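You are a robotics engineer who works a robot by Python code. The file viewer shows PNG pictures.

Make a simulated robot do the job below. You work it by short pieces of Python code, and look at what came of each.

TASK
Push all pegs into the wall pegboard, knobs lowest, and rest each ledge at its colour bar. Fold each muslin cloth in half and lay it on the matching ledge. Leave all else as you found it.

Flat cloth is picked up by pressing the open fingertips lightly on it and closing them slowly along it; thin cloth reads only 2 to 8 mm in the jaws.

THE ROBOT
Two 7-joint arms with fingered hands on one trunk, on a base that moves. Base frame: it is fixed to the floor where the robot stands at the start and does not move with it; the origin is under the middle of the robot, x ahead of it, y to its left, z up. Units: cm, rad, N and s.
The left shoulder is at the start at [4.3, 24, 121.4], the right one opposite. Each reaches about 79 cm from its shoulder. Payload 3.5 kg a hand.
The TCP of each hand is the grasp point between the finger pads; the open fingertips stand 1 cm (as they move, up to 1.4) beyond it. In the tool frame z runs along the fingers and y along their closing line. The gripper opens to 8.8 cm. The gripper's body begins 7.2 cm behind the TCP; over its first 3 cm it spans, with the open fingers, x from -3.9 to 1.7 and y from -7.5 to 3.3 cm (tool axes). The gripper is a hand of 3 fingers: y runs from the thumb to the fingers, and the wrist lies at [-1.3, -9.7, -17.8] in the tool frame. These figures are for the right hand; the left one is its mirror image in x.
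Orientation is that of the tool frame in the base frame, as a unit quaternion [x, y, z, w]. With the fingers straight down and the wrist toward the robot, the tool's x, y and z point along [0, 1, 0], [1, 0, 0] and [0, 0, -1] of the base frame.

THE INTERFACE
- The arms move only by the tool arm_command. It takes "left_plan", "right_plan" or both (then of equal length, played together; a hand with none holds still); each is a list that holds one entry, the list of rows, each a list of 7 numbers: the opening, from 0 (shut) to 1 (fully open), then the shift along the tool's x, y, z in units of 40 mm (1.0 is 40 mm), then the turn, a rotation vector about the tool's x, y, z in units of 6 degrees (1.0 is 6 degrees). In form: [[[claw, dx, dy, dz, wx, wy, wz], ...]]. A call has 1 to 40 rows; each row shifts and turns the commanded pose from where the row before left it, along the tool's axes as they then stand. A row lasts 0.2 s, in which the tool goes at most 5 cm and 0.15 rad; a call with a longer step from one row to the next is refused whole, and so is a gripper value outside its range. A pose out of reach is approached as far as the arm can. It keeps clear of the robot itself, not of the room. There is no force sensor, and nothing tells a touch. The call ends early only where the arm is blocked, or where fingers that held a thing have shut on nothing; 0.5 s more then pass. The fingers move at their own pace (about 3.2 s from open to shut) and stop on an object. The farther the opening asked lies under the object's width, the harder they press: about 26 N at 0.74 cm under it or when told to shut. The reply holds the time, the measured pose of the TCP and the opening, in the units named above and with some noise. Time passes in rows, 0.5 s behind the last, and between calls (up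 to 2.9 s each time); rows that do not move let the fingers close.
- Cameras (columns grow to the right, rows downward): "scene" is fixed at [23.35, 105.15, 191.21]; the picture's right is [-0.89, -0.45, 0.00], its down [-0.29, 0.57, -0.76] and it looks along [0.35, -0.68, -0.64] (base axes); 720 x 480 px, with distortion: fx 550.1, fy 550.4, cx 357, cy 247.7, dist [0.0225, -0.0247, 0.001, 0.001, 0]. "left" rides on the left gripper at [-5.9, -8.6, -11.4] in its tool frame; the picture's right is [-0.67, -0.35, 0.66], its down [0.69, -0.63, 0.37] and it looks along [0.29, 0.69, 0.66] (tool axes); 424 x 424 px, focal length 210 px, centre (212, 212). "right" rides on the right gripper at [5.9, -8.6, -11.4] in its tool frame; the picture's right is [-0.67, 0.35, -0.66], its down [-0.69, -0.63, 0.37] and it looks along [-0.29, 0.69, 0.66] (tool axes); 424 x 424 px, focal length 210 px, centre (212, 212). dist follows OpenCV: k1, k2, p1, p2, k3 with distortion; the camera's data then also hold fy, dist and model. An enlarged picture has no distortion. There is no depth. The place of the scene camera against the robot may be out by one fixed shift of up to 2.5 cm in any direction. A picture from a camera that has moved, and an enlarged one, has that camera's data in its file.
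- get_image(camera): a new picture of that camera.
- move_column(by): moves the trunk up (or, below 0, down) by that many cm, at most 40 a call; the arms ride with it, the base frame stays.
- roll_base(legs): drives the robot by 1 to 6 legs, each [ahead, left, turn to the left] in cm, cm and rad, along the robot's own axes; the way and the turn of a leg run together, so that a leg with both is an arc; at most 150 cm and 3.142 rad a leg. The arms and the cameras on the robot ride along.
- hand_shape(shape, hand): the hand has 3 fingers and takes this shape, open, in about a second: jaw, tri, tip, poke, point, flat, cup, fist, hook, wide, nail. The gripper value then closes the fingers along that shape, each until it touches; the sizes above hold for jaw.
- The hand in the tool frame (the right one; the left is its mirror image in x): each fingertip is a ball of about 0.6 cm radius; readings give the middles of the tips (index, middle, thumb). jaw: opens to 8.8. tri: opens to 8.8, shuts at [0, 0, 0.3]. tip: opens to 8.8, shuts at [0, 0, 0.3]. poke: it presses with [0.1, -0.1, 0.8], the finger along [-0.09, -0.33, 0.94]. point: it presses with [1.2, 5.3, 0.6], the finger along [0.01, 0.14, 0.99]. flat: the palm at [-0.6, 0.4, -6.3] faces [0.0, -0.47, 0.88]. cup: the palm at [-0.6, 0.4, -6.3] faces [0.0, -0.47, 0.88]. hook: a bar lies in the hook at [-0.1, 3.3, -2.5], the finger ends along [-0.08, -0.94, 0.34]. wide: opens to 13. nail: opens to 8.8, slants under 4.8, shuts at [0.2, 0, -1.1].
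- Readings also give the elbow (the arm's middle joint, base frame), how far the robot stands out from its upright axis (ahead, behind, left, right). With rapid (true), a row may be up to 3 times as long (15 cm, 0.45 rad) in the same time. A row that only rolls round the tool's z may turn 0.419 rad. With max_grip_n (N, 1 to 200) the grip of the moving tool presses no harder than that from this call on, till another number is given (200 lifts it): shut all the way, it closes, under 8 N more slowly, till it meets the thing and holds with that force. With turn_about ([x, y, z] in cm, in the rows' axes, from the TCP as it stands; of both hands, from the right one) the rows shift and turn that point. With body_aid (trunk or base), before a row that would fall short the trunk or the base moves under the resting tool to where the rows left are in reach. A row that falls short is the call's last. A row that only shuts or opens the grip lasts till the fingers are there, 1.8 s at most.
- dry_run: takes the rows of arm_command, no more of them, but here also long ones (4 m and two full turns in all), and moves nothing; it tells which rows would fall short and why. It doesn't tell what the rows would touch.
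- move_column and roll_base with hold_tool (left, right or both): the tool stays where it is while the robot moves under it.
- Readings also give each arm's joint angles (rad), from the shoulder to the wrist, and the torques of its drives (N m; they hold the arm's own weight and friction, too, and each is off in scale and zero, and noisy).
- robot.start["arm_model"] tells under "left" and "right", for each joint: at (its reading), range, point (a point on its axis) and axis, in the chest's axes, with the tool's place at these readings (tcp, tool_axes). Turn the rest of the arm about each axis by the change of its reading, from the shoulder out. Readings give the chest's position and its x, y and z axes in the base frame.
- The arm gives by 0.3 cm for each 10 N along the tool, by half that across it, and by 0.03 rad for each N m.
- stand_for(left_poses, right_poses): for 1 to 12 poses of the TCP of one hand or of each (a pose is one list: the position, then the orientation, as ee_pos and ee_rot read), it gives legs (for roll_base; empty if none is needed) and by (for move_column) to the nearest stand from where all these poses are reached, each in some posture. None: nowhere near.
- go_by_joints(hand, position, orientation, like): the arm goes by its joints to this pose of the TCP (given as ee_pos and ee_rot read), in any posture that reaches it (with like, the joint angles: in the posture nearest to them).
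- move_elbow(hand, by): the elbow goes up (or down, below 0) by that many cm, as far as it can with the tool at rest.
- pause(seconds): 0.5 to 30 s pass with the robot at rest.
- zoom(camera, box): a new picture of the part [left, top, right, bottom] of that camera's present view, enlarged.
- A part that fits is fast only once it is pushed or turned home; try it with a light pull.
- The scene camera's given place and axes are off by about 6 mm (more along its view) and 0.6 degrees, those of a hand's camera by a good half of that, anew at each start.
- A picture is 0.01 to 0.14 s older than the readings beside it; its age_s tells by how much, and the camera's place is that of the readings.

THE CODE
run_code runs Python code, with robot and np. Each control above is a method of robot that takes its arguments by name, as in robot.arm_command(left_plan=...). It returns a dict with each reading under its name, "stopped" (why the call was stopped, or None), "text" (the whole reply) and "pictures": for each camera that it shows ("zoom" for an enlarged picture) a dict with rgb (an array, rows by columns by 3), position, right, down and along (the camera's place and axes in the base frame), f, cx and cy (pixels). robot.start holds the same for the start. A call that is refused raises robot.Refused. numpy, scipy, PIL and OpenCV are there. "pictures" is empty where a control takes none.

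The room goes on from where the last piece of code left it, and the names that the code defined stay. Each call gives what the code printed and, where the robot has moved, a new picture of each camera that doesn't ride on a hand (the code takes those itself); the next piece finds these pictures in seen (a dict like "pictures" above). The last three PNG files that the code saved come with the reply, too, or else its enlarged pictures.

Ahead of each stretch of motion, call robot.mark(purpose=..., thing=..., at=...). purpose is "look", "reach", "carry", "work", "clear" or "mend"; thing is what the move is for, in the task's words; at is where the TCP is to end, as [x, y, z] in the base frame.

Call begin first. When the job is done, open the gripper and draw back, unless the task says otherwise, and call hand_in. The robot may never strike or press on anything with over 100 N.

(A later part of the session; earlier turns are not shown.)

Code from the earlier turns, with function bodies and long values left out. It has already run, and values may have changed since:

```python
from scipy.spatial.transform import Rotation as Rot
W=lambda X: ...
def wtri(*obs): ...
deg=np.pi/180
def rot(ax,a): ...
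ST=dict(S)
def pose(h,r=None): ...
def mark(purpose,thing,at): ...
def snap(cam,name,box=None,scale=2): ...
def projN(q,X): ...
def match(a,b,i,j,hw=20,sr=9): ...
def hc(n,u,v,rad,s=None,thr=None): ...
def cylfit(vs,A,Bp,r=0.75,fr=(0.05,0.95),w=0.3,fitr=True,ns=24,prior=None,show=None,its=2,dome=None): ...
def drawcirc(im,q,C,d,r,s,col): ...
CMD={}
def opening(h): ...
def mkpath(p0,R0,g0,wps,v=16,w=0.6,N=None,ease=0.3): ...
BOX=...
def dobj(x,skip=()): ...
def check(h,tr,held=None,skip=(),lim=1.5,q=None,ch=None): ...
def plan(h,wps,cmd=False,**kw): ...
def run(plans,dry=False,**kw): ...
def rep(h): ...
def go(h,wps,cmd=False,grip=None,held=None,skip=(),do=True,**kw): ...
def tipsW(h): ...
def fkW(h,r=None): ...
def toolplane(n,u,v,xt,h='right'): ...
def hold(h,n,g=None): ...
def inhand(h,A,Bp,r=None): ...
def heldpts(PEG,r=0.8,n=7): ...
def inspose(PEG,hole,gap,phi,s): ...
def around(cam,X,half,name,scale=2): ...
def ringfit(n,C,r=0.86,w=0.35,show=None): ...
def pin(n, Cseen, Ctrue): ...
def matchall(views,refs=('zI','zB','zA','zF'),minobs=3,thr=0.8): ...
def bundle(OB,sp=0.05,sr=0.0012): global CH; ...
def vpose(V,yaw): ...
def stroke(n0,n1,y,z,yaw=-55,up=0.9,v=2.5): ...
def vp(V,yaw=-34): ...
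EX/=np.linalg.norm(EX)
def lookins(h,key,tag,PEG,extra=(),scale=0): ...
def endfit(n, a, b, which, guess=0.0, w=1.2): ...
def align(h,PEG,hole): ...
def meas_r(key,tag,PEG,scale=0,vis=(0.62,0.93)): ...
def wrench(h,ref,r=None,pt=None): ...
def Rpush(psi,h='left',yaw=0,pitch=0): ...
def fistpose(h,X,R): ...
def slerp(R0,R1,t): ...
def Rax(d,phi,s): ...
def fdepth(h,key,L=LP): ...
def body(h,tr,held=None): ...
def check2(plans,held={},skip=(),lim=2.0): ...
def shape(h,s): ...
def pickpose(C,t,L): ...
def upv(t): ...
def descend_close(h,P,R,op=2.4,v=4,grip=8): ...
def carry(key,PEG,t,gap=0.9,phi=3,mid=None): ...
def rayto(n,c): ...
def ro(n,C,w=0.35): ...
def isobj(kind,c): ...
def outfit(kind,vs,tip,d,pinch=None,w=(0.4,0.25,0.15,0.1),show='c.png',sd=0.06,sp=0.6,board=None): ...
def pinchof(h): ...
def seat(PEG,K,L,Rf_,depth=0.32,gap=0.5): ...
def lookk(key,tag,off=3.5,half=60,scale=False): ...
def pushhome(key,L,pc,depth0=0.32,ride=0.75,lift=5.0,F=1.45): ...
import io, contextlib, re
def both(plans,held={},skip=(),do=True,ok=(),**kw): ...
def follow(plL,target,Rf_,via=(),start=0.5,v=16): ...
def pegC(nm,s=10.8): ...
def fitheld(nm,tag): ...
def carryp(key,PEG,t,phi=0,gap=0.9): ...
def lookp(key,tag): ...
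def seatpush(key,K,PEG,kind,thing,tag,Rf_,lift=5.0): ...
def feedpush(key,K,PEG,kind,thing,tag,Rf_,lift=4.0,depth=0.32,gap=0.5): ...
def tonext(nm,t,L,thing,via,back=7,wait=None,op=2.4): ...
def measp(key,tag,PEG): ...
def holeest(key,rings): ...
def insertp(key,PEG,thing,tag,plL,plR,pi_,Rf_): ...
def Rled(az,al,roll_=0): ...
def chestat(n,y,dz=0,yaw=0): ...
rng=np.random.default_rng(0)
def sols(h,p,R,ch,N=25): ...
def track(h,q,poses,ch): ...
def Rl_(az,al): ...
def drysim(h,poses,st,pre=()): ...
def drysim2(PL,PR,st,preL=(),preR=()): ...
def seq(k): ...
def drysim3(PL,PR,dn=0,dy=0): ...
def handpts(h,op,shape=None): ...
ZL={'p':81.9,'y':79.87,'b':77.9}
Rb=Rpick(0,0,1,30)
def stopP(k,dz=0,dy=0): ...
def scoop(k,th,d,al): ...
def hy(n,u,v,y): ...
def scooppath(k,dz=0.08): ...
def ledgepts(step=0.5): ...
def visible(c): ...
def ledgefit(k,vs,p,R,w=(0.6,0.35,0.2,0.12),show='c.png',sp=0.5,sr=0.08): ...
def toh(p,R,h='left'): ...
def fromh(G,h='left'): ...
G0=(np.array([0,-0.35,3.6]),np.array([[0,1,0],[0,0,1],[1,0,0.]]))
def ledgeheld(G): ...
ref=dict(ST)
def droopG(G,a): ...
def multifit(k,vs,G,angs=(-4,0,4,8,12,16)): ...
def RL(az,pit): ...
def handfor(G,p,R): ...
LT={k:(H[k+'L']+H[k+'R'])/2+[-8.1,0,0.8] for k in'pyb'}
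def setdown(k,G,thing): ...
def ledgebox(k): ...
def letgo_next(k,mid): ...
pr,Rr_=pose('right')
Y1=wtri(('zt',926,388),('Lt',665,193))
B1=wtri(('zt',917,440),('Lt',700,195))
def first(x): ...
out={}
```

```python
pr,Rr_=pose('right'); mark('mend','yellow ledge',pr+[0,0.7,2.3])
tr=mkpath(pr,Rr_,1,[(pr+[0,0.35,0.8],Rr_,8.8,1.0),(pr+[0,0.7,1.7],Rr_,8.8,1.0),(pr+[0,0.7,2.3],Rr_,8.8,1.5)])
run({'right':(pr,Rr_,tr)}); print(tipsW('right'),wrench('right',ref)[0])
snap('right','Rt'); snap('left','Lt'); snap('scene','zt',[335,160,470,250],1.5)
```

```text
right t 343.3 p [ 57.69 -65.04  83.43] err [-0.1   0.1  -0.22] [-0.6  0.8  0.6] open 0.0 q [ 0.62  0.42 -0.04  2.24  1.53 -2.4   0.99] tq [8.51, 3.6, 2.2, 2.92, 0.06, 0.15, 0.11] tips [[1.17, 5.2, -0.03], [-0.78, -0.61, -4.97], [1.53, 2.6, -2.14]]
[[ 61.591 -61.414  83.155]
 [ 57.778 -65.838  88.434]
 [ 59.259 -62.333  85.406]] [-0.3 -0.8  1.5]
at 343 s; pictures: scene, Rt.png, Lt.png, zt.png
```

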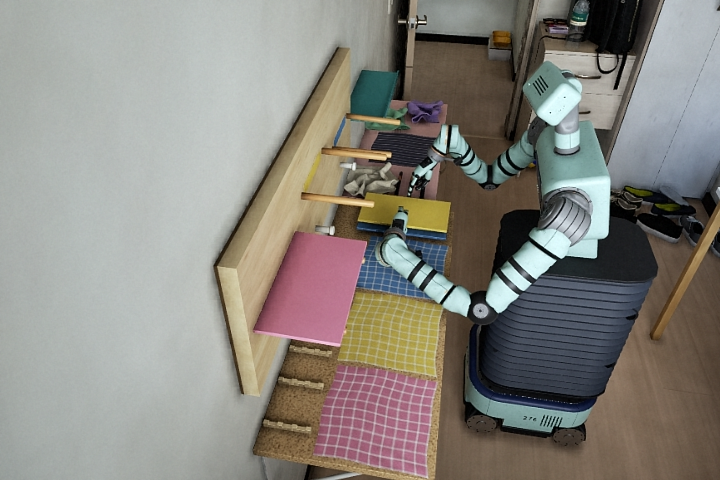

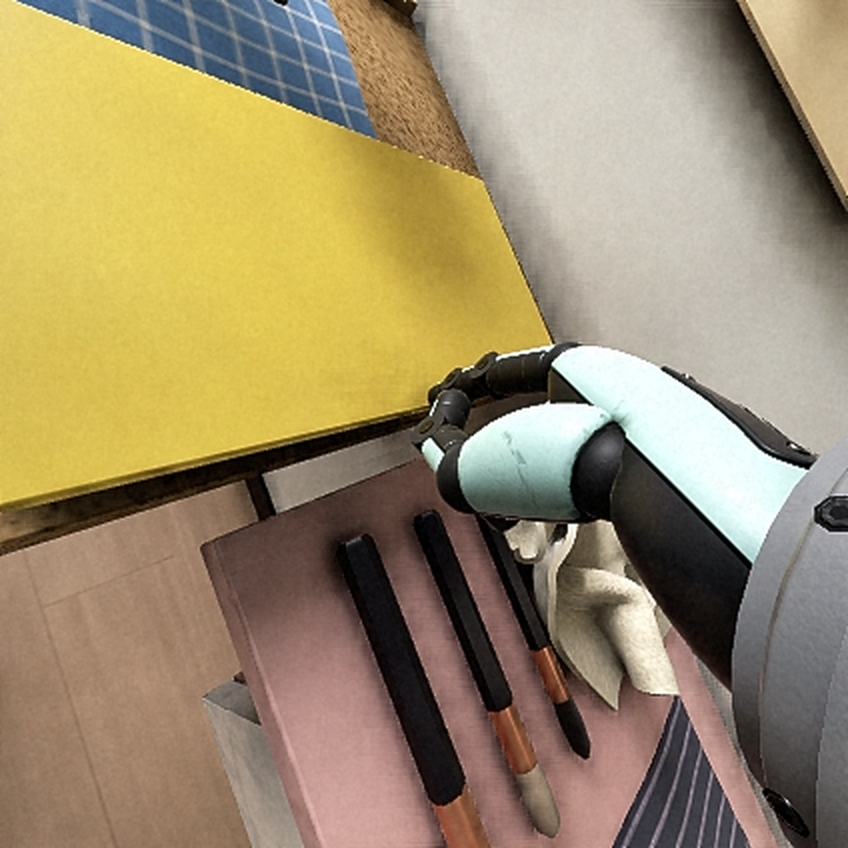

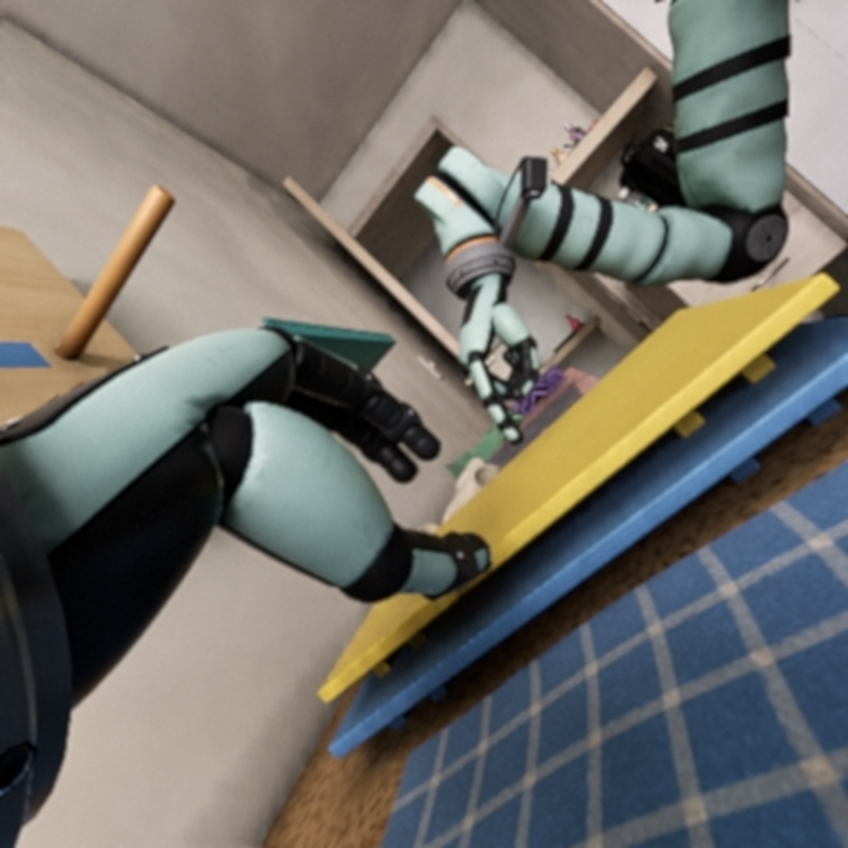

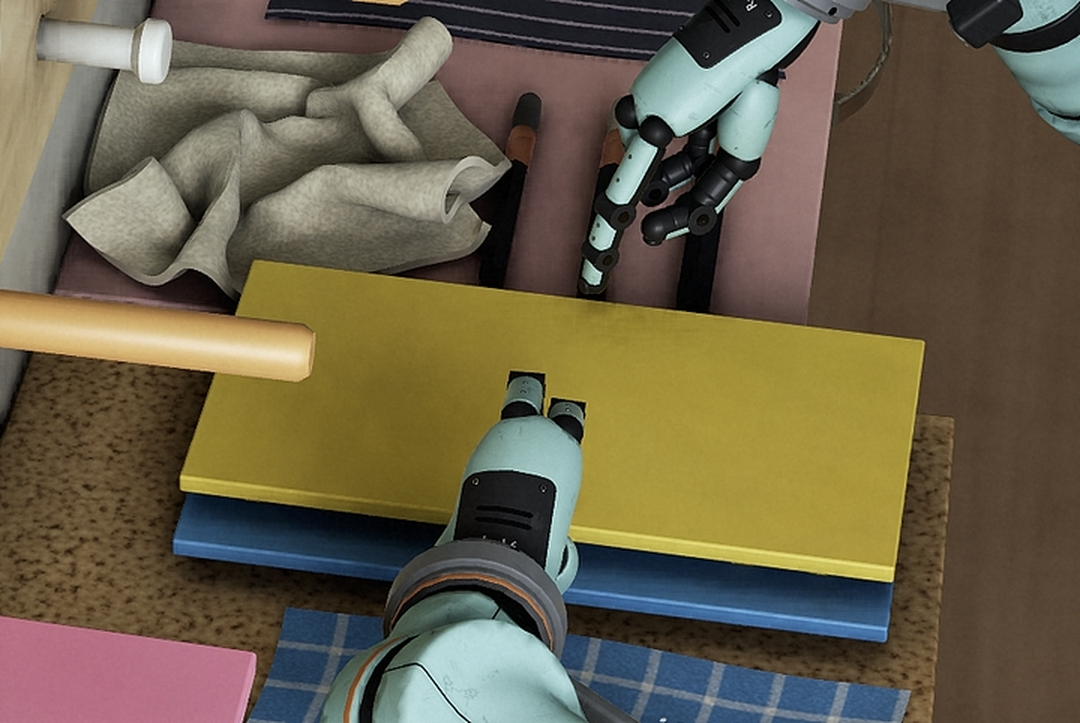

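```python
SP={}
SP['y']=ledgefit('y',['zt','Lt','Rt'],np.array([61.8,-54.2,81.15]),RL(-91.5,0),w=(1.0,0.6,0.4,0.25,0.12),show='c.png')
SP['b']=ledgefit('b',['zt','Lt'],np.array([62,-52.9,79.15]),RL(-91.5,0),w=(0.8,0.5,0.3,0.2,0.12),show='cb.png',sr=0.03)
print(CMD['right'],pose('right'))
```

```text
ledge [ 62.18 -53.59  81.19] rot [ -0.1  -0.  -91.7] [266, 275, 142] inl 0.94
ledge [ 62.28 -52.06  79.08] rot [  0.1   0.9 -90.9] [124, 163] inl 0.99
(array([ 57.792, -65.143,  83.65 ]), array([[-0.494,  0.869, -0.031],
       [ 0.869,  0.494, -0.026],
       [-0.007, -0.04 , -0.999]])) (array([ 57.692, -65.039,  83.43 ]), array([[-0.504,  0.863, -0.044],
       [ 0.864,  0.502, -0.036],
       [-0.009, -0.056, -0.998]]))
at 343 s; pictures: cb.png
```

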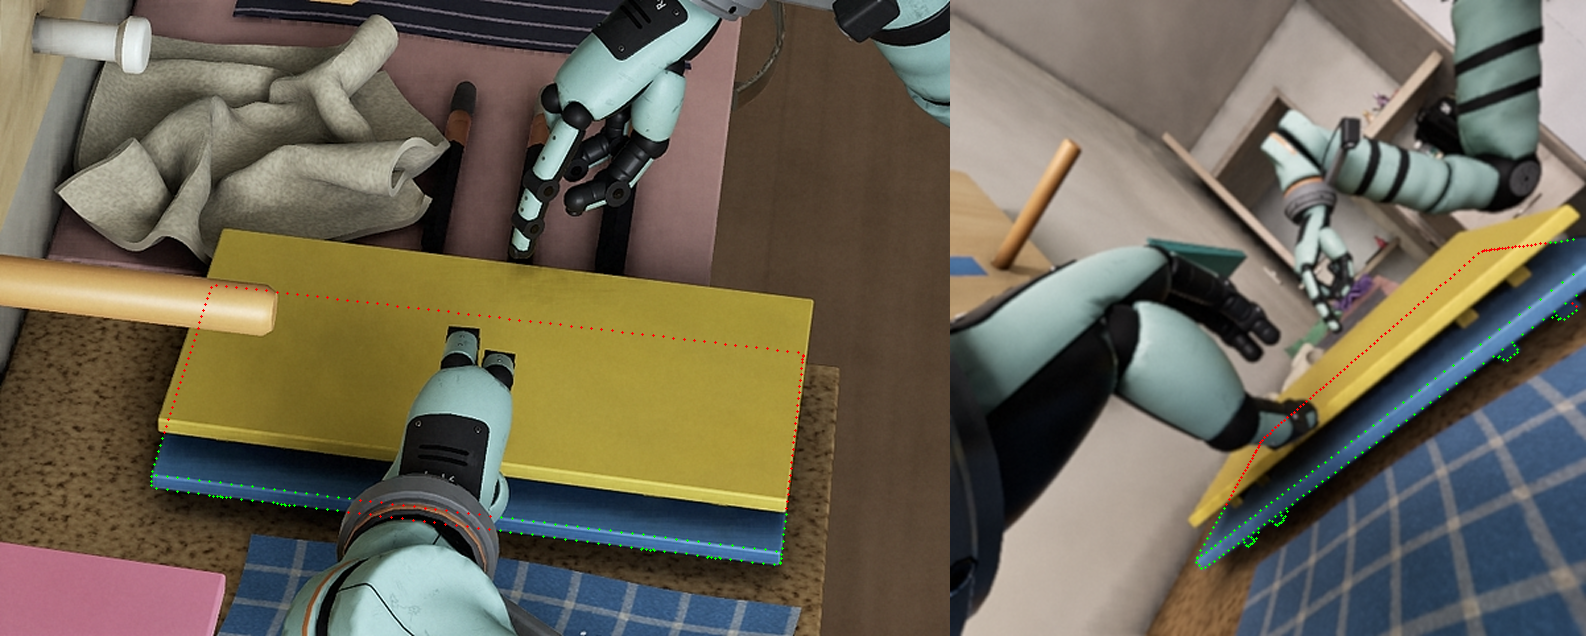

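```python
CMD['right']=pose('right')
YR={'y':-60.2}; NCk={'y':62.2}
def stopP(k,dz=0,dy=0): return np.array([NCk[k]-0.3,YR[k]-0.58+dy,ZL[k]+0.9+dz])-Rb@np.array([1.18,5.3,0.0])
def scoop(k,th,d,al):
    s=14.3-d; t=th*deg; yP=YR[k]+1.5*np.cos(t)+2.0*np.sin(t)
    X=np.array([NCk[k],yP+s*np.cos(t)-0.68*np.sin(t),ZL[k]+s*np.sin(t)+0.68*np.cos(t)]); R=Rl_(-90.8,al); return X-R@np.array([0.05,-2.33,0.3]),R
plR=plan('right',[(stopP('y',2.4,-1.9),Rb,8.8,4),(stopP('y',0.3,-2.0),Rb,8.8,4),(stopP('y',0,-1.5),Rb,8.8,3),(stopP('y'),Rb,8.8,2)])
P1,R1=scoop('y',0,-1.6,40); plL=plan('left',[(P1+[0,0.8,0.8],R1,3.3,5),(P1+[0,0,0.1],R1,3.3,2)])
mark('mend','yellow ledge',stopP('y'))
r=both({'left':plL,'right':plR},skip=('stack',)); print(tipsW('left'),tipsW('right'),wrench('right',ref)[0],W(np.array(ST['left_elbow'])))
snap('right','Rt',None,0); snap('left','Lt',None,0); snap('scene','zt',[335,160,470,250],0)
SP['y']=ledgefit('y',['zt','Lt','Rt'],np.array([62.2,-52.3,81.15]),RL(-91,0),w=(0.8,0.5,0.3,0.2,0.12),show='c.png')
```

```text
left rows 8 ikerr 0.00 step 0.03 q [ 0.73  0.39 -0.23  1.45  2.33 -1.46 -0.87] elb [ 37. -15.  82.] near: {('fore', 'table'): (0.59, 7)}
right rows 11 ikerr 0.00 step 0.08 q [ 0.52  0.4  -0.07  2.22  1.31 -2.14  0.78] elb [ 31. -81.  80.] near: {}
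arms: {}
dry: ok
left t 346.6 p [ 62.   -44.06  82.63] err [-0.14  0.    0.  ] [ 0.2 -0.  -0.1] open 3.51 q [ 0.73  0.42 -0.26  1.47  2.34 -1.42 -0.88] tq [10.25, 3.27, 3.41, 4.67, 0.57, 0.19, 0.04] tips [[-0.47, 2.17, 0.39], [0.97, 2.17, 0.28], [-0.01, -2.37, 0.27]]
right t 346.6 p [ 57.91 -64.45  80.77] err [ 0.01  0.   -0.  ] [ 0.  -0.2  0.2] open 8.07 q [ 0.52  0.31 -0.01  2.23  1.31 -2.23  0.75] tq [7.61, 2.99, 1.02, 3.58, 0.07, 0.27, 0.1] tips [[1.2, 5.24, 0.01], [-0.78, -0.61, -4.97], [1.53, 2.6, -2.14]]
[[ 61.501 -45.753  84.036]
 [ 62.942 -45.691  84.107]
 [ 62.006 -42.739  80.645]] [[ 61.837 -60.773  80.772]
 [ 57.766 -65.431  85.739]
 [ 59.384 -61.818  82.915]] [0.  0.1 0.4] [ 36.622 -14.3    82.5  ]
ledge [ 62.24 -52.17  81.2 ] rot [ -0.   -0.  -91.7] [266, 273, 139] inl 0.94
at 347 s; pictures: scene
```

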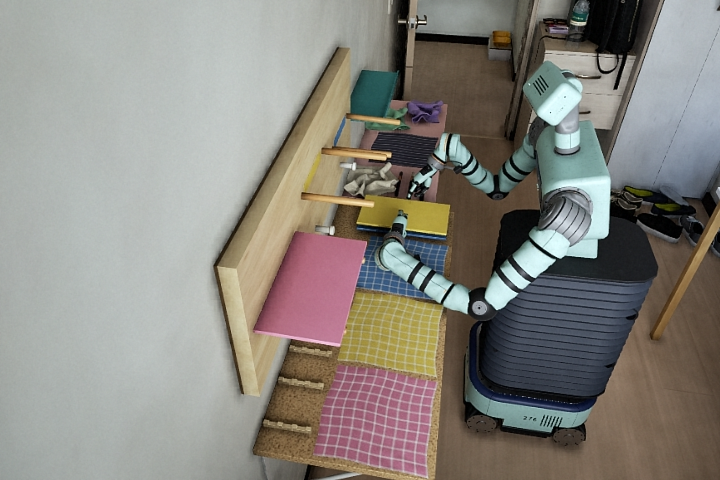

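```python
YR['y']=-60.1; NCk['y']=62.36
def scooppath(k,dz=0.12):
    w=[(*scoop(k,0,0.2,40),3.3,4),(*scoop(k,1.2,1.0,40),3.3,3),(*scoop(k,8,1.35,39),3.3,5),(*scoop(k,17,2.0,35),3.3,6),(*scoop(k,23,3.2,31),3.3,5),(*scoop(k,24,4.6,30),3.3,4)]
    return [(p+[0,0,dz],R,o,v) for p,R,o,v in w]
def pickledge(k,thing):
    p0,R0_,tr=plan('left',scooppath(k),cmd=True); mark('work',thing,tr[-1][0]); tr+=[(tr[-1][0],tr[-1][1],0.)]*2
    r=both({'left':(p0,R0_,tr)},skip=('stack',))
    snap('left','Lg',None,0); around('scene',(62,-53,84),65,'zg',0)
    return multifit(k,['zg','Lg'],(np.array([-0.04,-0.82,3.6]),G0[1]),angs=(-8,-4,0,4))
G=pickledge('y','yellow ledge')
```

```text
left rows 14 ikerr 0.00 step 0.03 q [ 0.78  0.24 -0.22  1.42  2.32 -1.37 -0.92] elb [ 38. -20.  82.] near: {('fore', 'table'): (0.14, 13)}
arms: {}
dry: ok
left t 351.8 p [ 62.15 -49.93  86.89] err [-0.15  0.3   0.17] [ 0.3 -0.4 -0. ] open 0.41 q [ 0.78  0.27 -0.25  1.45  2.33 -1.33 -0.93] tq [0.09, -10.01, -1.72, 2.72, 0.6, 0.32, 0.03] tips [[-0.29, 0.04, 0.19], [0.91, 0.07, 0.36], [0.05, -1.56, 0.18]]
ledge [ 62.26 -52.67  84.13] rot [ -0.   28.1 -92.6] [247, 306] inl 0.92
start -4 score 505 G [ 0.126 -1.001  3.75 ] droop -2.2
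at 352 s; pictures: scene, c.png
```

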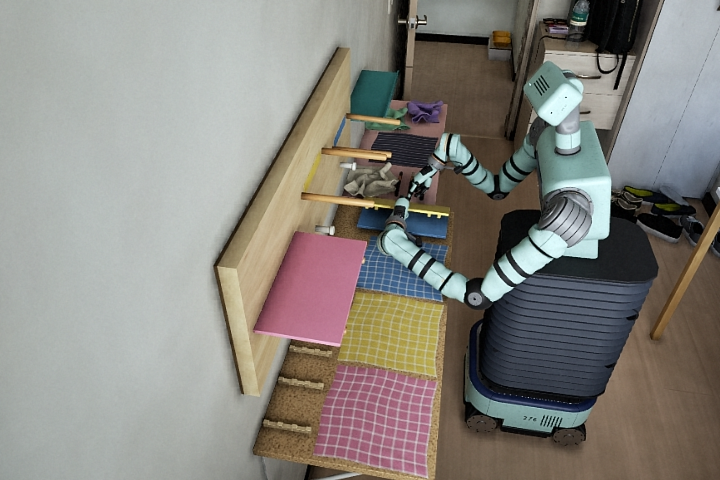

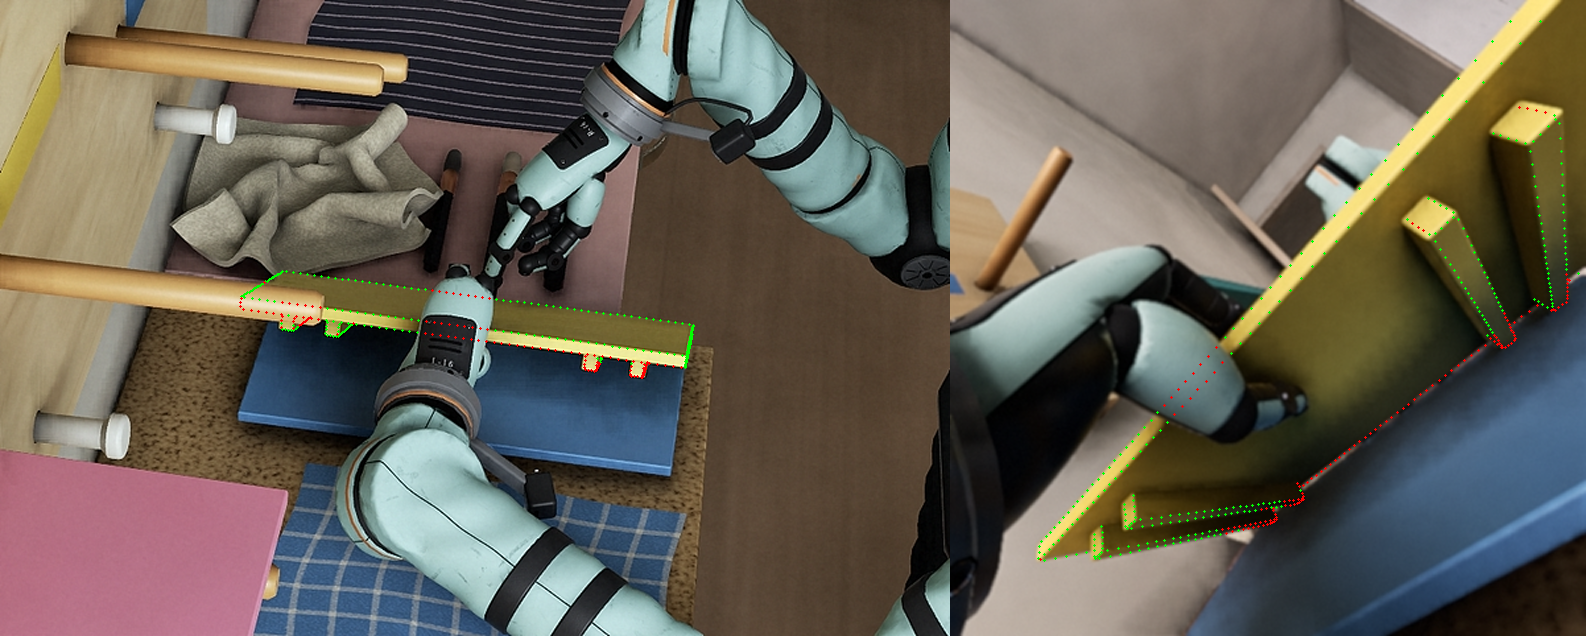

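```python
print(W(np.array(ST['left_elbow'])))
Ga=droopG(G,14); p0,R0_=CMD['left']; BOX['stack']=([47.6,-60.1,78.1],[76.9,-44.1,79.9])
way=[((60,-38,98),RL(-75,28)),((56,-22,105),RL(-38,14)),((54.5,-13,116),RL(-6,-6)),((57,-13.1,125.2),RL(0,-6)),(LT['y']+[-4,0,3.8],RL(0,0))]
pl=plan('left',[(p0+[0,0.8,1.4],R0_,0,5),(p0+[-0.5,3.5,5.5],Rl_(-90,22),0,9)]+[(*handfor(Ga,*w),0) for w in way[:-1]]+[(*handfor(Ga,*way[-1]),0,10)],cmd=True,v=18,w=0.5)
mark('carry','yellow ledge',handfor(Ga,LT['y'],RL(0,0))[0])
r=both({'left':pl},held={'left':ledgeheld(Ga)},skip=('stack',),ok=[('held','idx'),('held','ipip'),('held','thumb'),('held','table'),('fore','table')])
if r:
    snap('left','Lg',None,0); around('scene',fromh(Ga)[0],70,'zg',0)
    G=multifit('y',['zg','Lg'],Ga,angs=(-6,-3,0,3,6))
```

```text
[ 37.531 -18.863  81.9  ]
left rows 33 ikerr 6.86 step 0.33 q [ 0.97  0.24  0.55  2.16  0.71 -0.62 -0.2 ] elb [ 42. -19.  86.] near: {('fore', 'table'): (0.38, 0), ('held', 'table'): (-0.14, 0)}
arms: {}
dry: ['left hand would fall short: row 21, 22, 23, 24 (row 21: joint 4, 5 at its end (1 is at the shoulder); short by 1.0 cm and 0.052 rad; another posture of the arm reaches the last pose; with body_aid the robot looks for a place from which the rows are in reach)', 'left fingertips at the last pose, as now bent (base frame): [[67.2, 6.1, 125.9], [66.9, 7.3, 125.9], [67.4, 6.5, 124.3]]']
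at 352 s; pictures: scene
```

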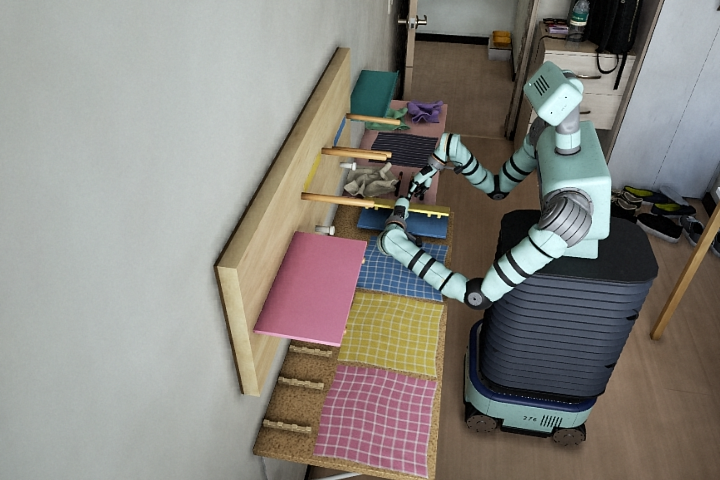

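```python
done=False
for yy,pit in[(-6,-6),(-4,-12),(0,-12),(-2,-18)]:
    way=[((60,-38,98),RL(-75,28)),((57,-17,105),RL(-38,12)),((55.5,yy,116.5),RL(-6,pit)),((57.8,yy*0.6-5.2,125.4),RL(0,pit*0.7)),(LT['y']+[-4,0,3.8],RL(0,0))]
    pl=plan('left',[(p0+[0,0.8,1.4],R0_,0,5),(p0+[-0.5,3.5,5.5],Rl_(-90,22),0,9)]+[(*handfor(Ga,*w),0) for w in way[:-1]]+[(*handfor(Ga,*way[-1]),0,10)],cmd=True,v=18,w=0.5)
    print(yy,pit,end=' '); rr=run({'left':pl},dry=True)
    if 'every row' in rr['text']:
        Lp=[(p+R@Ga[0],R@Ga[1]) for p,R,g in pl[2]]; cs=np.array([[x,y,z] for x in(-7.9,7.9) for y in np.linspace(-14.5,14.5,30) for z in(-1.2,0.8)])
        print('min clearance',min(min(d for d,k in dobj(p+R@c,('stack','table'))) for p,R in Lp[6:] for c in cs))
        done=True; break
if done:
    r=both({'left':pl},held={'left':ledgeheld(Ga)},skip=('stack',),ok=[('held','idx'),('held','ipip'),('held','thumb'),('held','table'),('fore','table')])
    snap('left','Lg',None,0); around('scene',fromh(Ga)[0],70,'zg',0)
    G=multifit('y',['zg','Lg'],Ga,angs=(-6,-3,0,3,6))
```

```text
-6 -6 dry: ok
min clearance 0.8817030369090171
left rows 33 ikerr 0.00 step 0.52 q [ 0.95  0.27  0.53  2.16  0.67 -0.59 -0.14] elb [ 42. -18.  86.] near: {('fore', 'table'): (0.38, 0), ('held', 'table'): (-0.14, 0), ('held', 'Lp'): (0.8, 21)}
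arms: {}
dry: ok
left t 359.7 p [ 65.77 -13.44 125.87] err [-0.37 -0.1   0.16] [ 0.4 -0.4 -0. ] open 0.41 q [ 0.97  0.25  0.56  2.18  0.71 -0.63 -0.18] tq [11.06, 4.99, -1.02, 2.79, 0.14, 0.64, -0.02] tips [[-0.46, 0.0, 0.19], [0.77, -0.05, 0.37], [-0.12, -1.52, 0.18]]
ledge [ 69.64 -13.1  124.44] rot [-2.8  6.4  3.5] [242, 286] inl 0.79
start 6 score 414 G [ 0.226 -2.215  3.494] droop 18.5
at 360 s; pictures: scene, c.png
```

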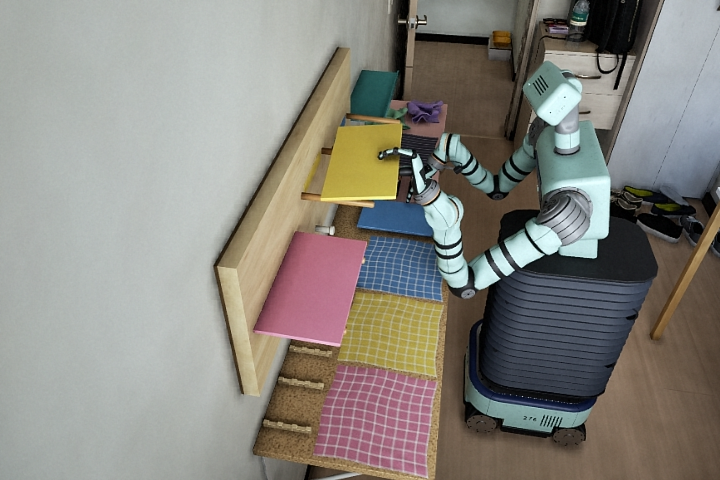

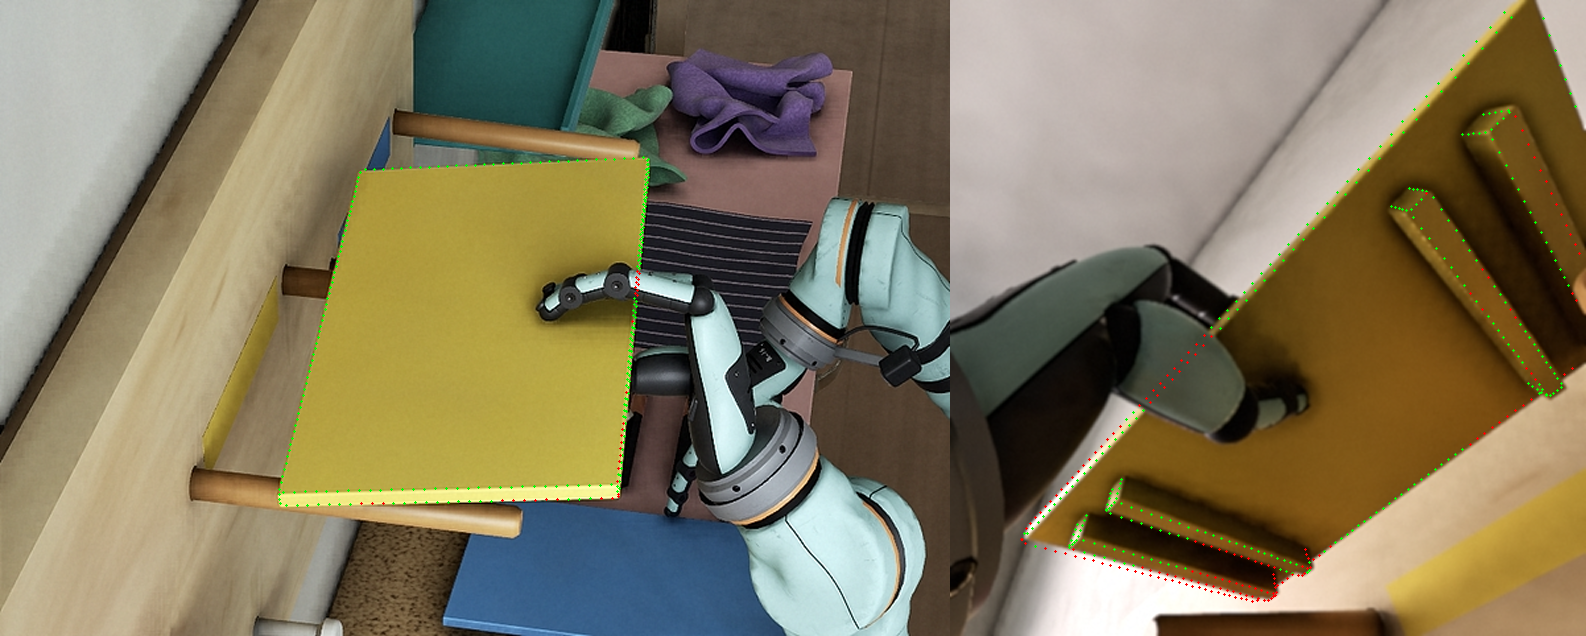

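```python
def refit(k,vs,G,n=10,s=2.0):
    best=None
    for i in range(n):
        Q=Rot.from_rotvec(rng.normal(0,s*deg,3)*(i>0)).as_matrix(); c=np.array([0,-0.8,0.2]); G1=(c+Q@(G[0]-c),Q@G[1]); buf=io.StringIO()
        with contextlib.redirect_stdout(buf): r=ledgefit(k,vs,*fromh(G1),w=(0.5,0.3,0.18,0.1),show=None,sr=0.15)
        t=buf.getvalue(); m=sum(eval(re.search(r'\[[\d, ]+\] inl',t).group(0)[:-4]))*float(t.split('inl')[1])
        if best is None or m>best[0]: best=(m,r)
    G=toh(*ledgefit(k,vs,*best[1],w=(0.15,0.1))); print('score',round(best[0]),'G',G[0],'droop %.1f'%np.degrees(np.arcsin(-G[1][1,0]))); return G
G=refit('y',['zg','Lg'],G)
T=LT['y']; pl=plan('left',[(*handfor(G,T+[-0.8,0,2.1],RL(-0.23,0)),0,5)],w=0.15)
r=both({'left':pl},held={'left':ledgeheld(G)},ok=[('held','yL'),('held','yR')])
snap('left','Lg',None,0); around('scene',T,70,'zg',0); G=refit('y',['zg','Lg'],G,n=6,s=1.5)
```

```text
ledge [ 69.66 -13.1  124.44] rot [-2.8  6.4  3.4] [228, 289] inl 0.80
score 421 G [ 0.222 -2.218  3.51 ] droop 18.6
left rows 7 ikerr 0.00 step 0.10 q [ 0.82  0.49  0.37  1.96  0.85 -0.1  -0.38] elb [ 39. -11.  86.] near: {('held', 'board'): (0.85, 6)}
arms: {}
dry: ok
left t 361.7 p [ 69.26 -13.24 123.84] err [ 0.05  0.01 -0.06] [-0.4  0.   0. ] open 0.22 q [ 0.83  0.48  0.38  1.96  0.85 -0.12 -0.38] tq [11.41, 5.77, 1.51, 4.04, 0.04, 0.42, 0.04] tips [[-0.43, 0.05, 0.17], [0.9, -0.1, 0.31], [-0.02, -1.63, 0.19]]
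ledge [ 73.32 -12.88 122.91] rot [-5.7 -1.5  2.5] [248, 198] inl 0.86
score 362 G [ 0.453 -2.177  3.536] droop 17.1
at 362 s; pictures: scene, c.png
```

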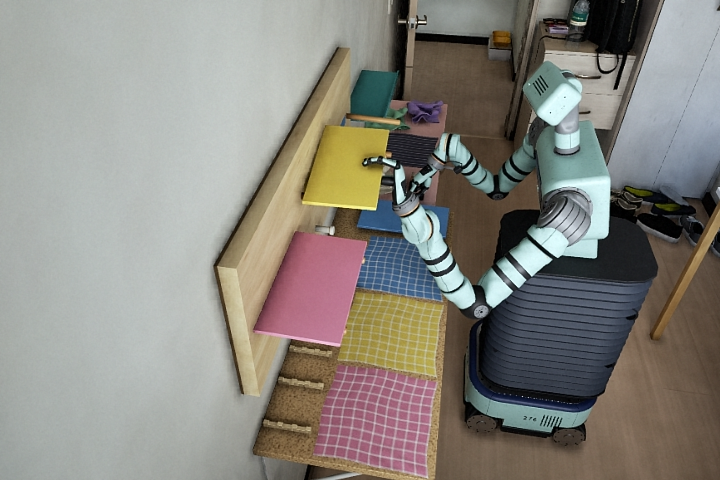

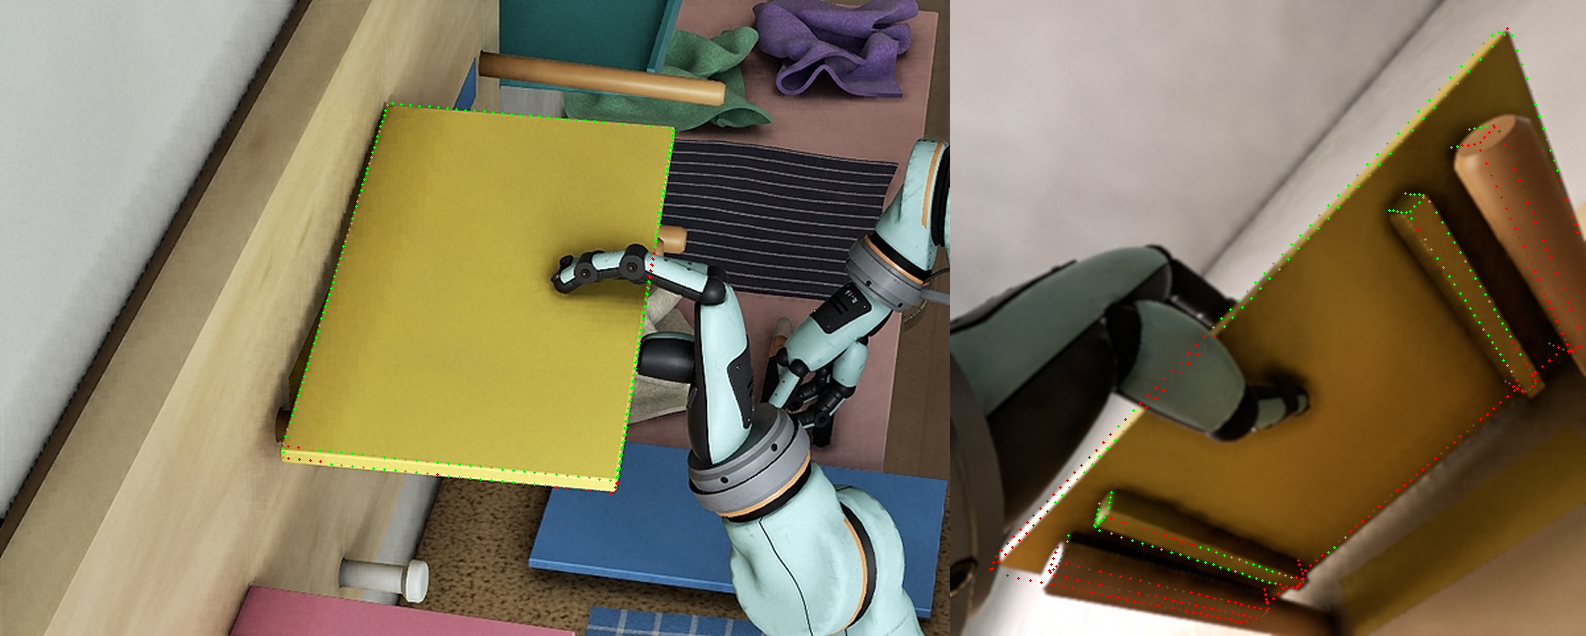

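```python
T=LT['y']+[0,0,-0.05]; R=RL(-0.5,-0.8)
w=[(*handfor(G,T+[-0.5,0,1.3],R@rot('x',-3*deg)),0,3),(*handfor(G,T+[-0.15,0,0.5],R@rot('x',-1.5*deg)),0,2.5),(*handfor(G,T,R@rot('x',-1*deg)),0,2)]
pl=plan('left',w,w=0.15); ref=dict(ST); r=both({'left':pl})
snap('left','Lg',None,0); around('scene',T,70,'zg',0); G=refit('y',['zg','Lg'],G,n=8,s=2); print(fromh(G)[0]-T,wrench('left',ref)[0])
```

```text
left rows 7 ikerr 0.00 step 0.06 q [ 0.72  0.71  0.25  1.9   0.89  0.11 -0.36] elb [36. -6. 87.] near: {}
arms: {}
dry: ok
left t 363.6 p [ 69.93 -13.32 121.84] err [-0.05  0.02  0.11] [-0.2  0.3  0. ] open 0.3 q [ 0.73  0.69  0.26  1.91  0.89  0.07 -0.35] tq [10.68, 7.09, 3.4, 3.45, 0.01, 0.46, -0.03] tips [[-0.43, 0.05, 0.17], [0.83, -0.11, 0.23], [-0.02, -1.63, 0.19]]
ledge [ 74.06 -13.02 120.9 ] rot [ 1.3 -1.2 -0.6] [247, 186] inl 0.86
score 379 G [ 0.534 -2.169  3.609] droop 16.4
[0.018 0.089 0.128] [-0.1  3.4 -0.1]
at 364 s; pictures: scene, c.png
```

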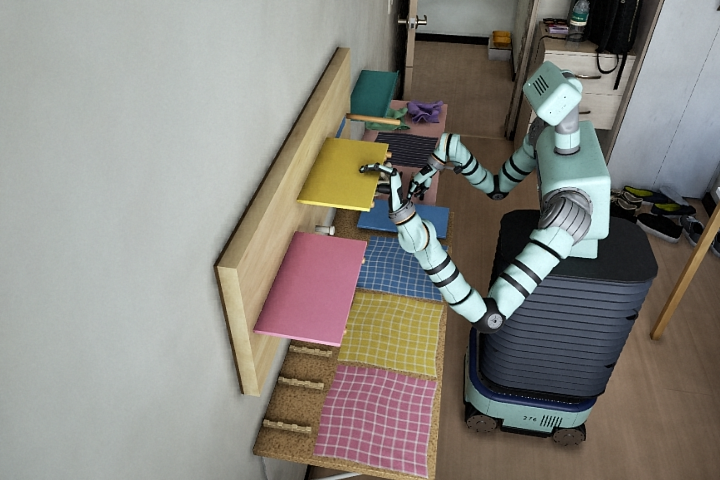

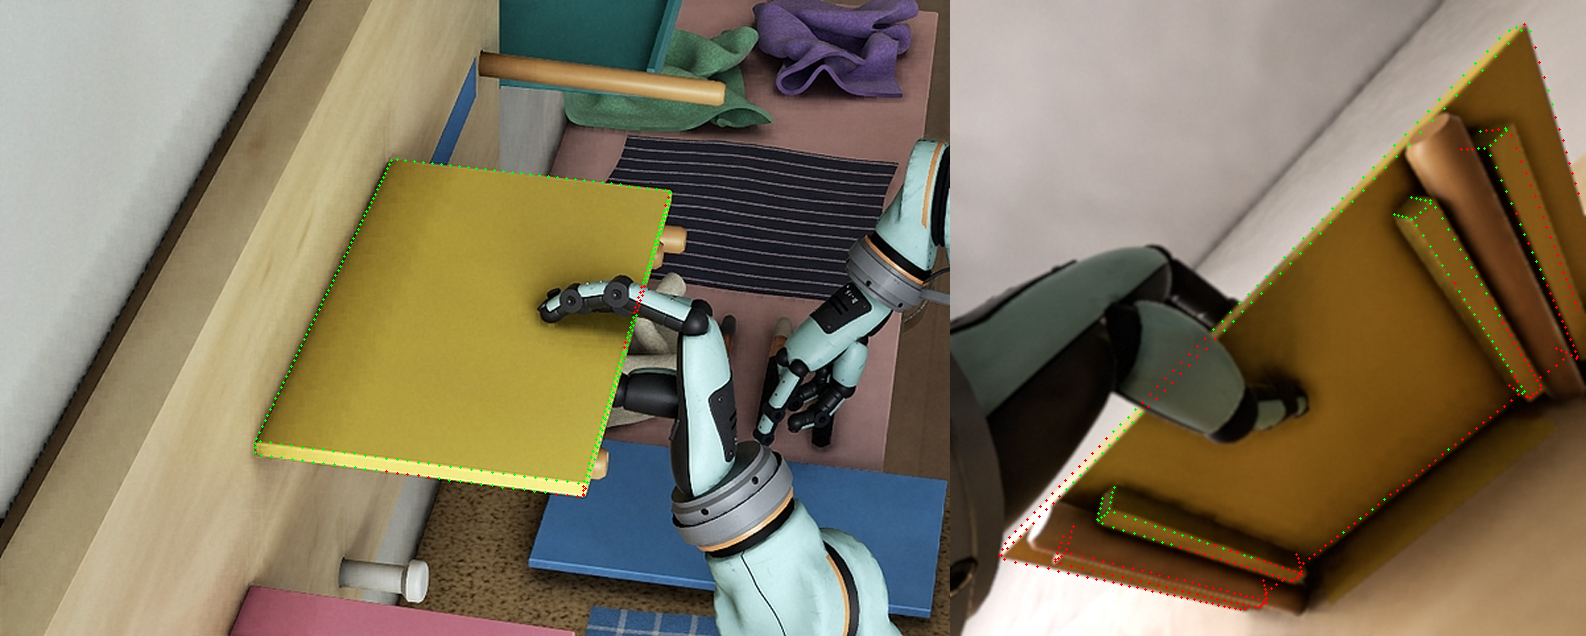

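```python
snap('right','Rt',None,0); snap('scene','zt',[335,160,470,250],0)
SP['b']=ledgefit('b',['zt','Rt'],np.array([62.28,-52.06,79.1]),RL(-91,0),w=(0.9,0.6,0.4,0.2,0.12),show='c.png',sr=0.03)
print(tipsW('right'))
ledgebox('y'); YR['b']=SP['b'][0][1]-7.9-0.12; NCk['b']=SP['b'][0][0]+0.1; print(YR,NCk)
```

```text
ledge [ 62.34 -52.23  79.44] rot [ -0.4  -2.5 -91.7] [149, 127] inl 0.90
[[ 61.845 -60.686  80.812]
 [ 57.776 -65.358  85.744]
 [ 59.391 -61.758  82.902]]
{'y': -60.1, 'b': np.float64(-60.25243490815181)} {'y': 62.36, 'b': np.float64(62.435167404062184)}
at 364 s; pictures: c.png
```

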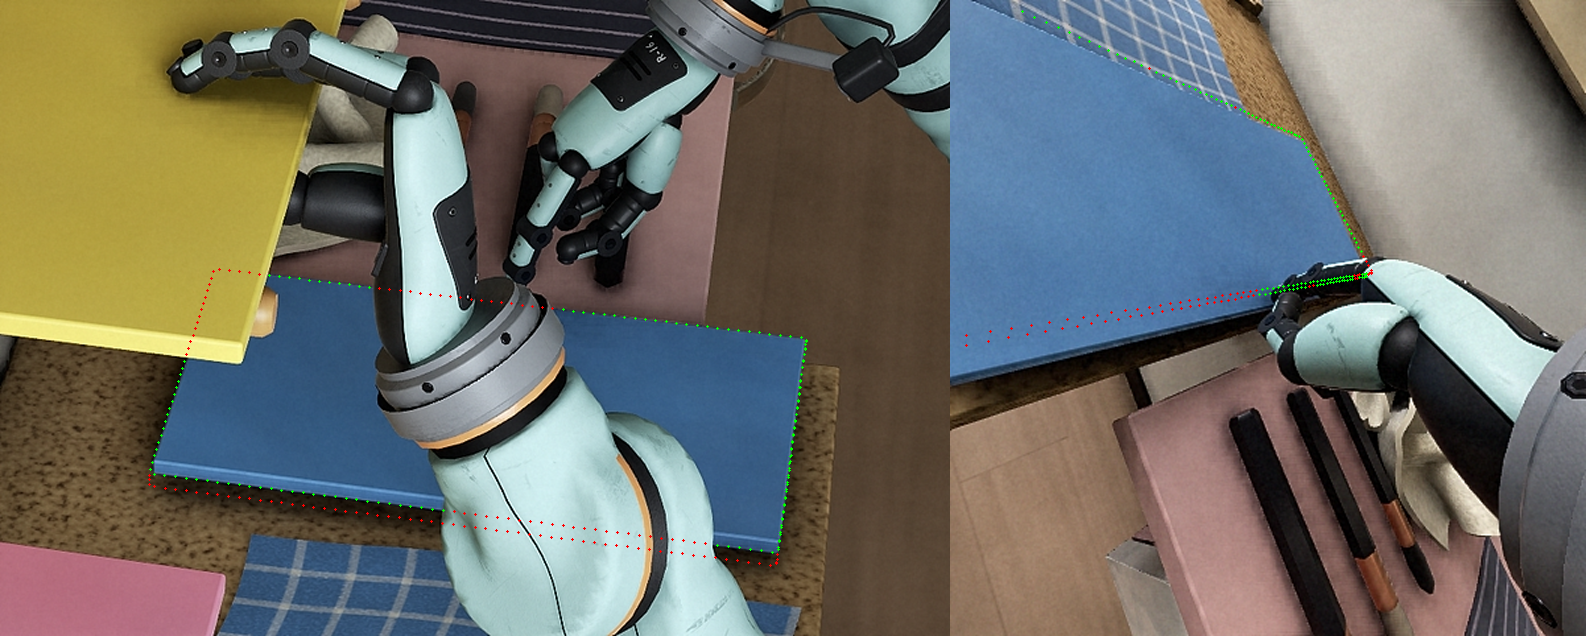

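```python
SP['b']=ledgefit('b',['zt','Rt'],np.array([62.28,-52.9,79.1]),RL(-91.3,0),w=(0.5,0.3,0.2,0.12),show='c.png',sr=0.02)
```

```text
ledge [ 62.31 -53.03  79.21] rot [  0.1   0.1 -91.3] [167, 143] inl 0.94
at 364 s; pictures: c.png
```

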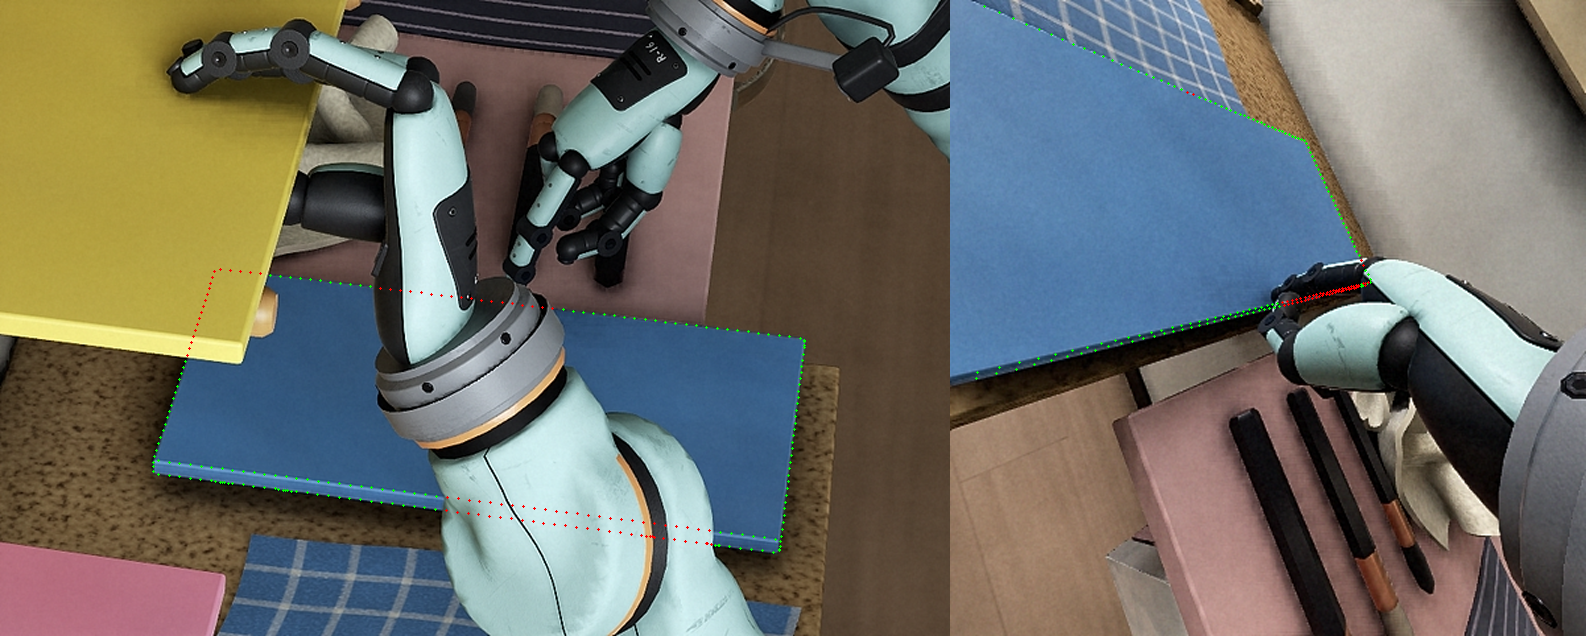

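```python
ZL['b']=78.0; YR['b']=-61.05; NCk['b']=62.35; BOX['stack']=([47.6,-60.95,78.1],[76.9,-45.0,80.0])
p0,R0_=CMD['left']; P1,R1=scoop('b',0,-1.6,44); op=3.3
for mid in([((58,-7,115),Rl_(-12,-8)),((57,-13,104),Rl_(-40,12)),((58,-28,94),Rl_(-70,32))],[((58,-3,116),Rl_(-12,-12)),((57,-8,104),Rl_(-40,10)),((58,-26,94),Rl_(-70,32))]):
    tr=mkpath(p0,R0_,op/8.8,[(p0+[-3,0,-0.1],R0_,op,8),(p0+[-8,0.5,-0.4],R0_,op,12)]+[(p,R,op) for p,R in mid]+[(P1+[-0.5,3,5.5],R1,op,14)],v=20,w=0.6)
    pr,Rr_=CMD['right']; trR=mkpath(pr,Rr_,1,[(stopP('b',1.9,-0.25),Rb,8.8,3),(stopP('b',0.3,-0.3),Rb,8.8,3),(stopP('b',-0.05,-0.03),Rb,8.8,2)]); n=len(tr)-len(trR)-1
    pls={'left':(p0,R0_,[(p0,R0_,op/8.8)]*2+tr),'right':(pr,Rr_,[(pr,Rr_,1.)]*n+trR)}
    mark('clear','yellow ledge',p0-8*EX)
    r=both(pls,ok=[('thumb','Ly'),('idx','Ly'),('mid','Ly'),('idx','stack'),('fore','table')])
    if r: break
print(W(np.array(ST['left_elbow'])),W(np.array(ST['right_elbow'])),tipsW('right'),wrench('right',ref)[0])
around('scene',LT['y'],70,'zg',1.5)
```

```text
left rows 26 ikerr 0.00 step 0.30 q [ 1.21  1.01 -1.18  1.59 -0.4   0.87  1.12] elb [43. -4. 99.] near: {('thip', 'Ly'): (0.7, 0), ('thumb', 'Ly'): (-0.5, 0), ('ipip', 'Ly'): (0.79, 0), ('idip', 'Ly'): (0.85, 0), ('idx', 'Ly'): (0.61, 0), ('mid', 'Ly'): (0.79, 0)}
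right rows 23 ikerr 0.00 step 0.03 q [ 0.48  0.44 -0.08  2.19  1.25 -2.01  0.7 ] elb [ 30. -82.  80.] near: {('idx', 'stack'): (0.12, 22), ('idx', 'table'): (0.36, 22)}
arms: {}
dry: ok
left t 370.9 p [ 61.62 -41.97  86.05] err [-0.16  0.08 -0.01] [0.2 0.1 0.1] open 3.37 q [ 1.2   1.02 -1.16  1.61 -0.42  0.86  1.15] tq [11.73, 4.85, 5.94, 1.3, 0.39, 0.18, -0.03] tips [[-0.5, 2.21, 0.28], [0.92, 2.23, 0.21], [0.04, -2.39, 0.29]]
right t 370.9 p [ 58.06 -65.26  78.88] err [0.01 0.07 0.03] [-0.1 -0.1  0.2] open 0.0 q [ 0.47  0.29  0.    2.2   1.24 -2.15  0.64] tq [7.59, 2.59, 1.3, 3.83, 0.17, 0.27, 0.1] tips [[1.23, 5.26, -0.05], [-0.78, -0.61, -4.97], [1.53, 2.6, -2.14]]
[42.233 -3.779 98.9  ] [ 29.356 -78.261  78.2  ] [[ 61.99  -61.546  78.932]
 [ 57.923 -66.232  83.851]
 [ 59.538 -62.623  81.019]] [-1.2 -0.1  1.3]
at 371 s; pictures: scene, zg.png
```

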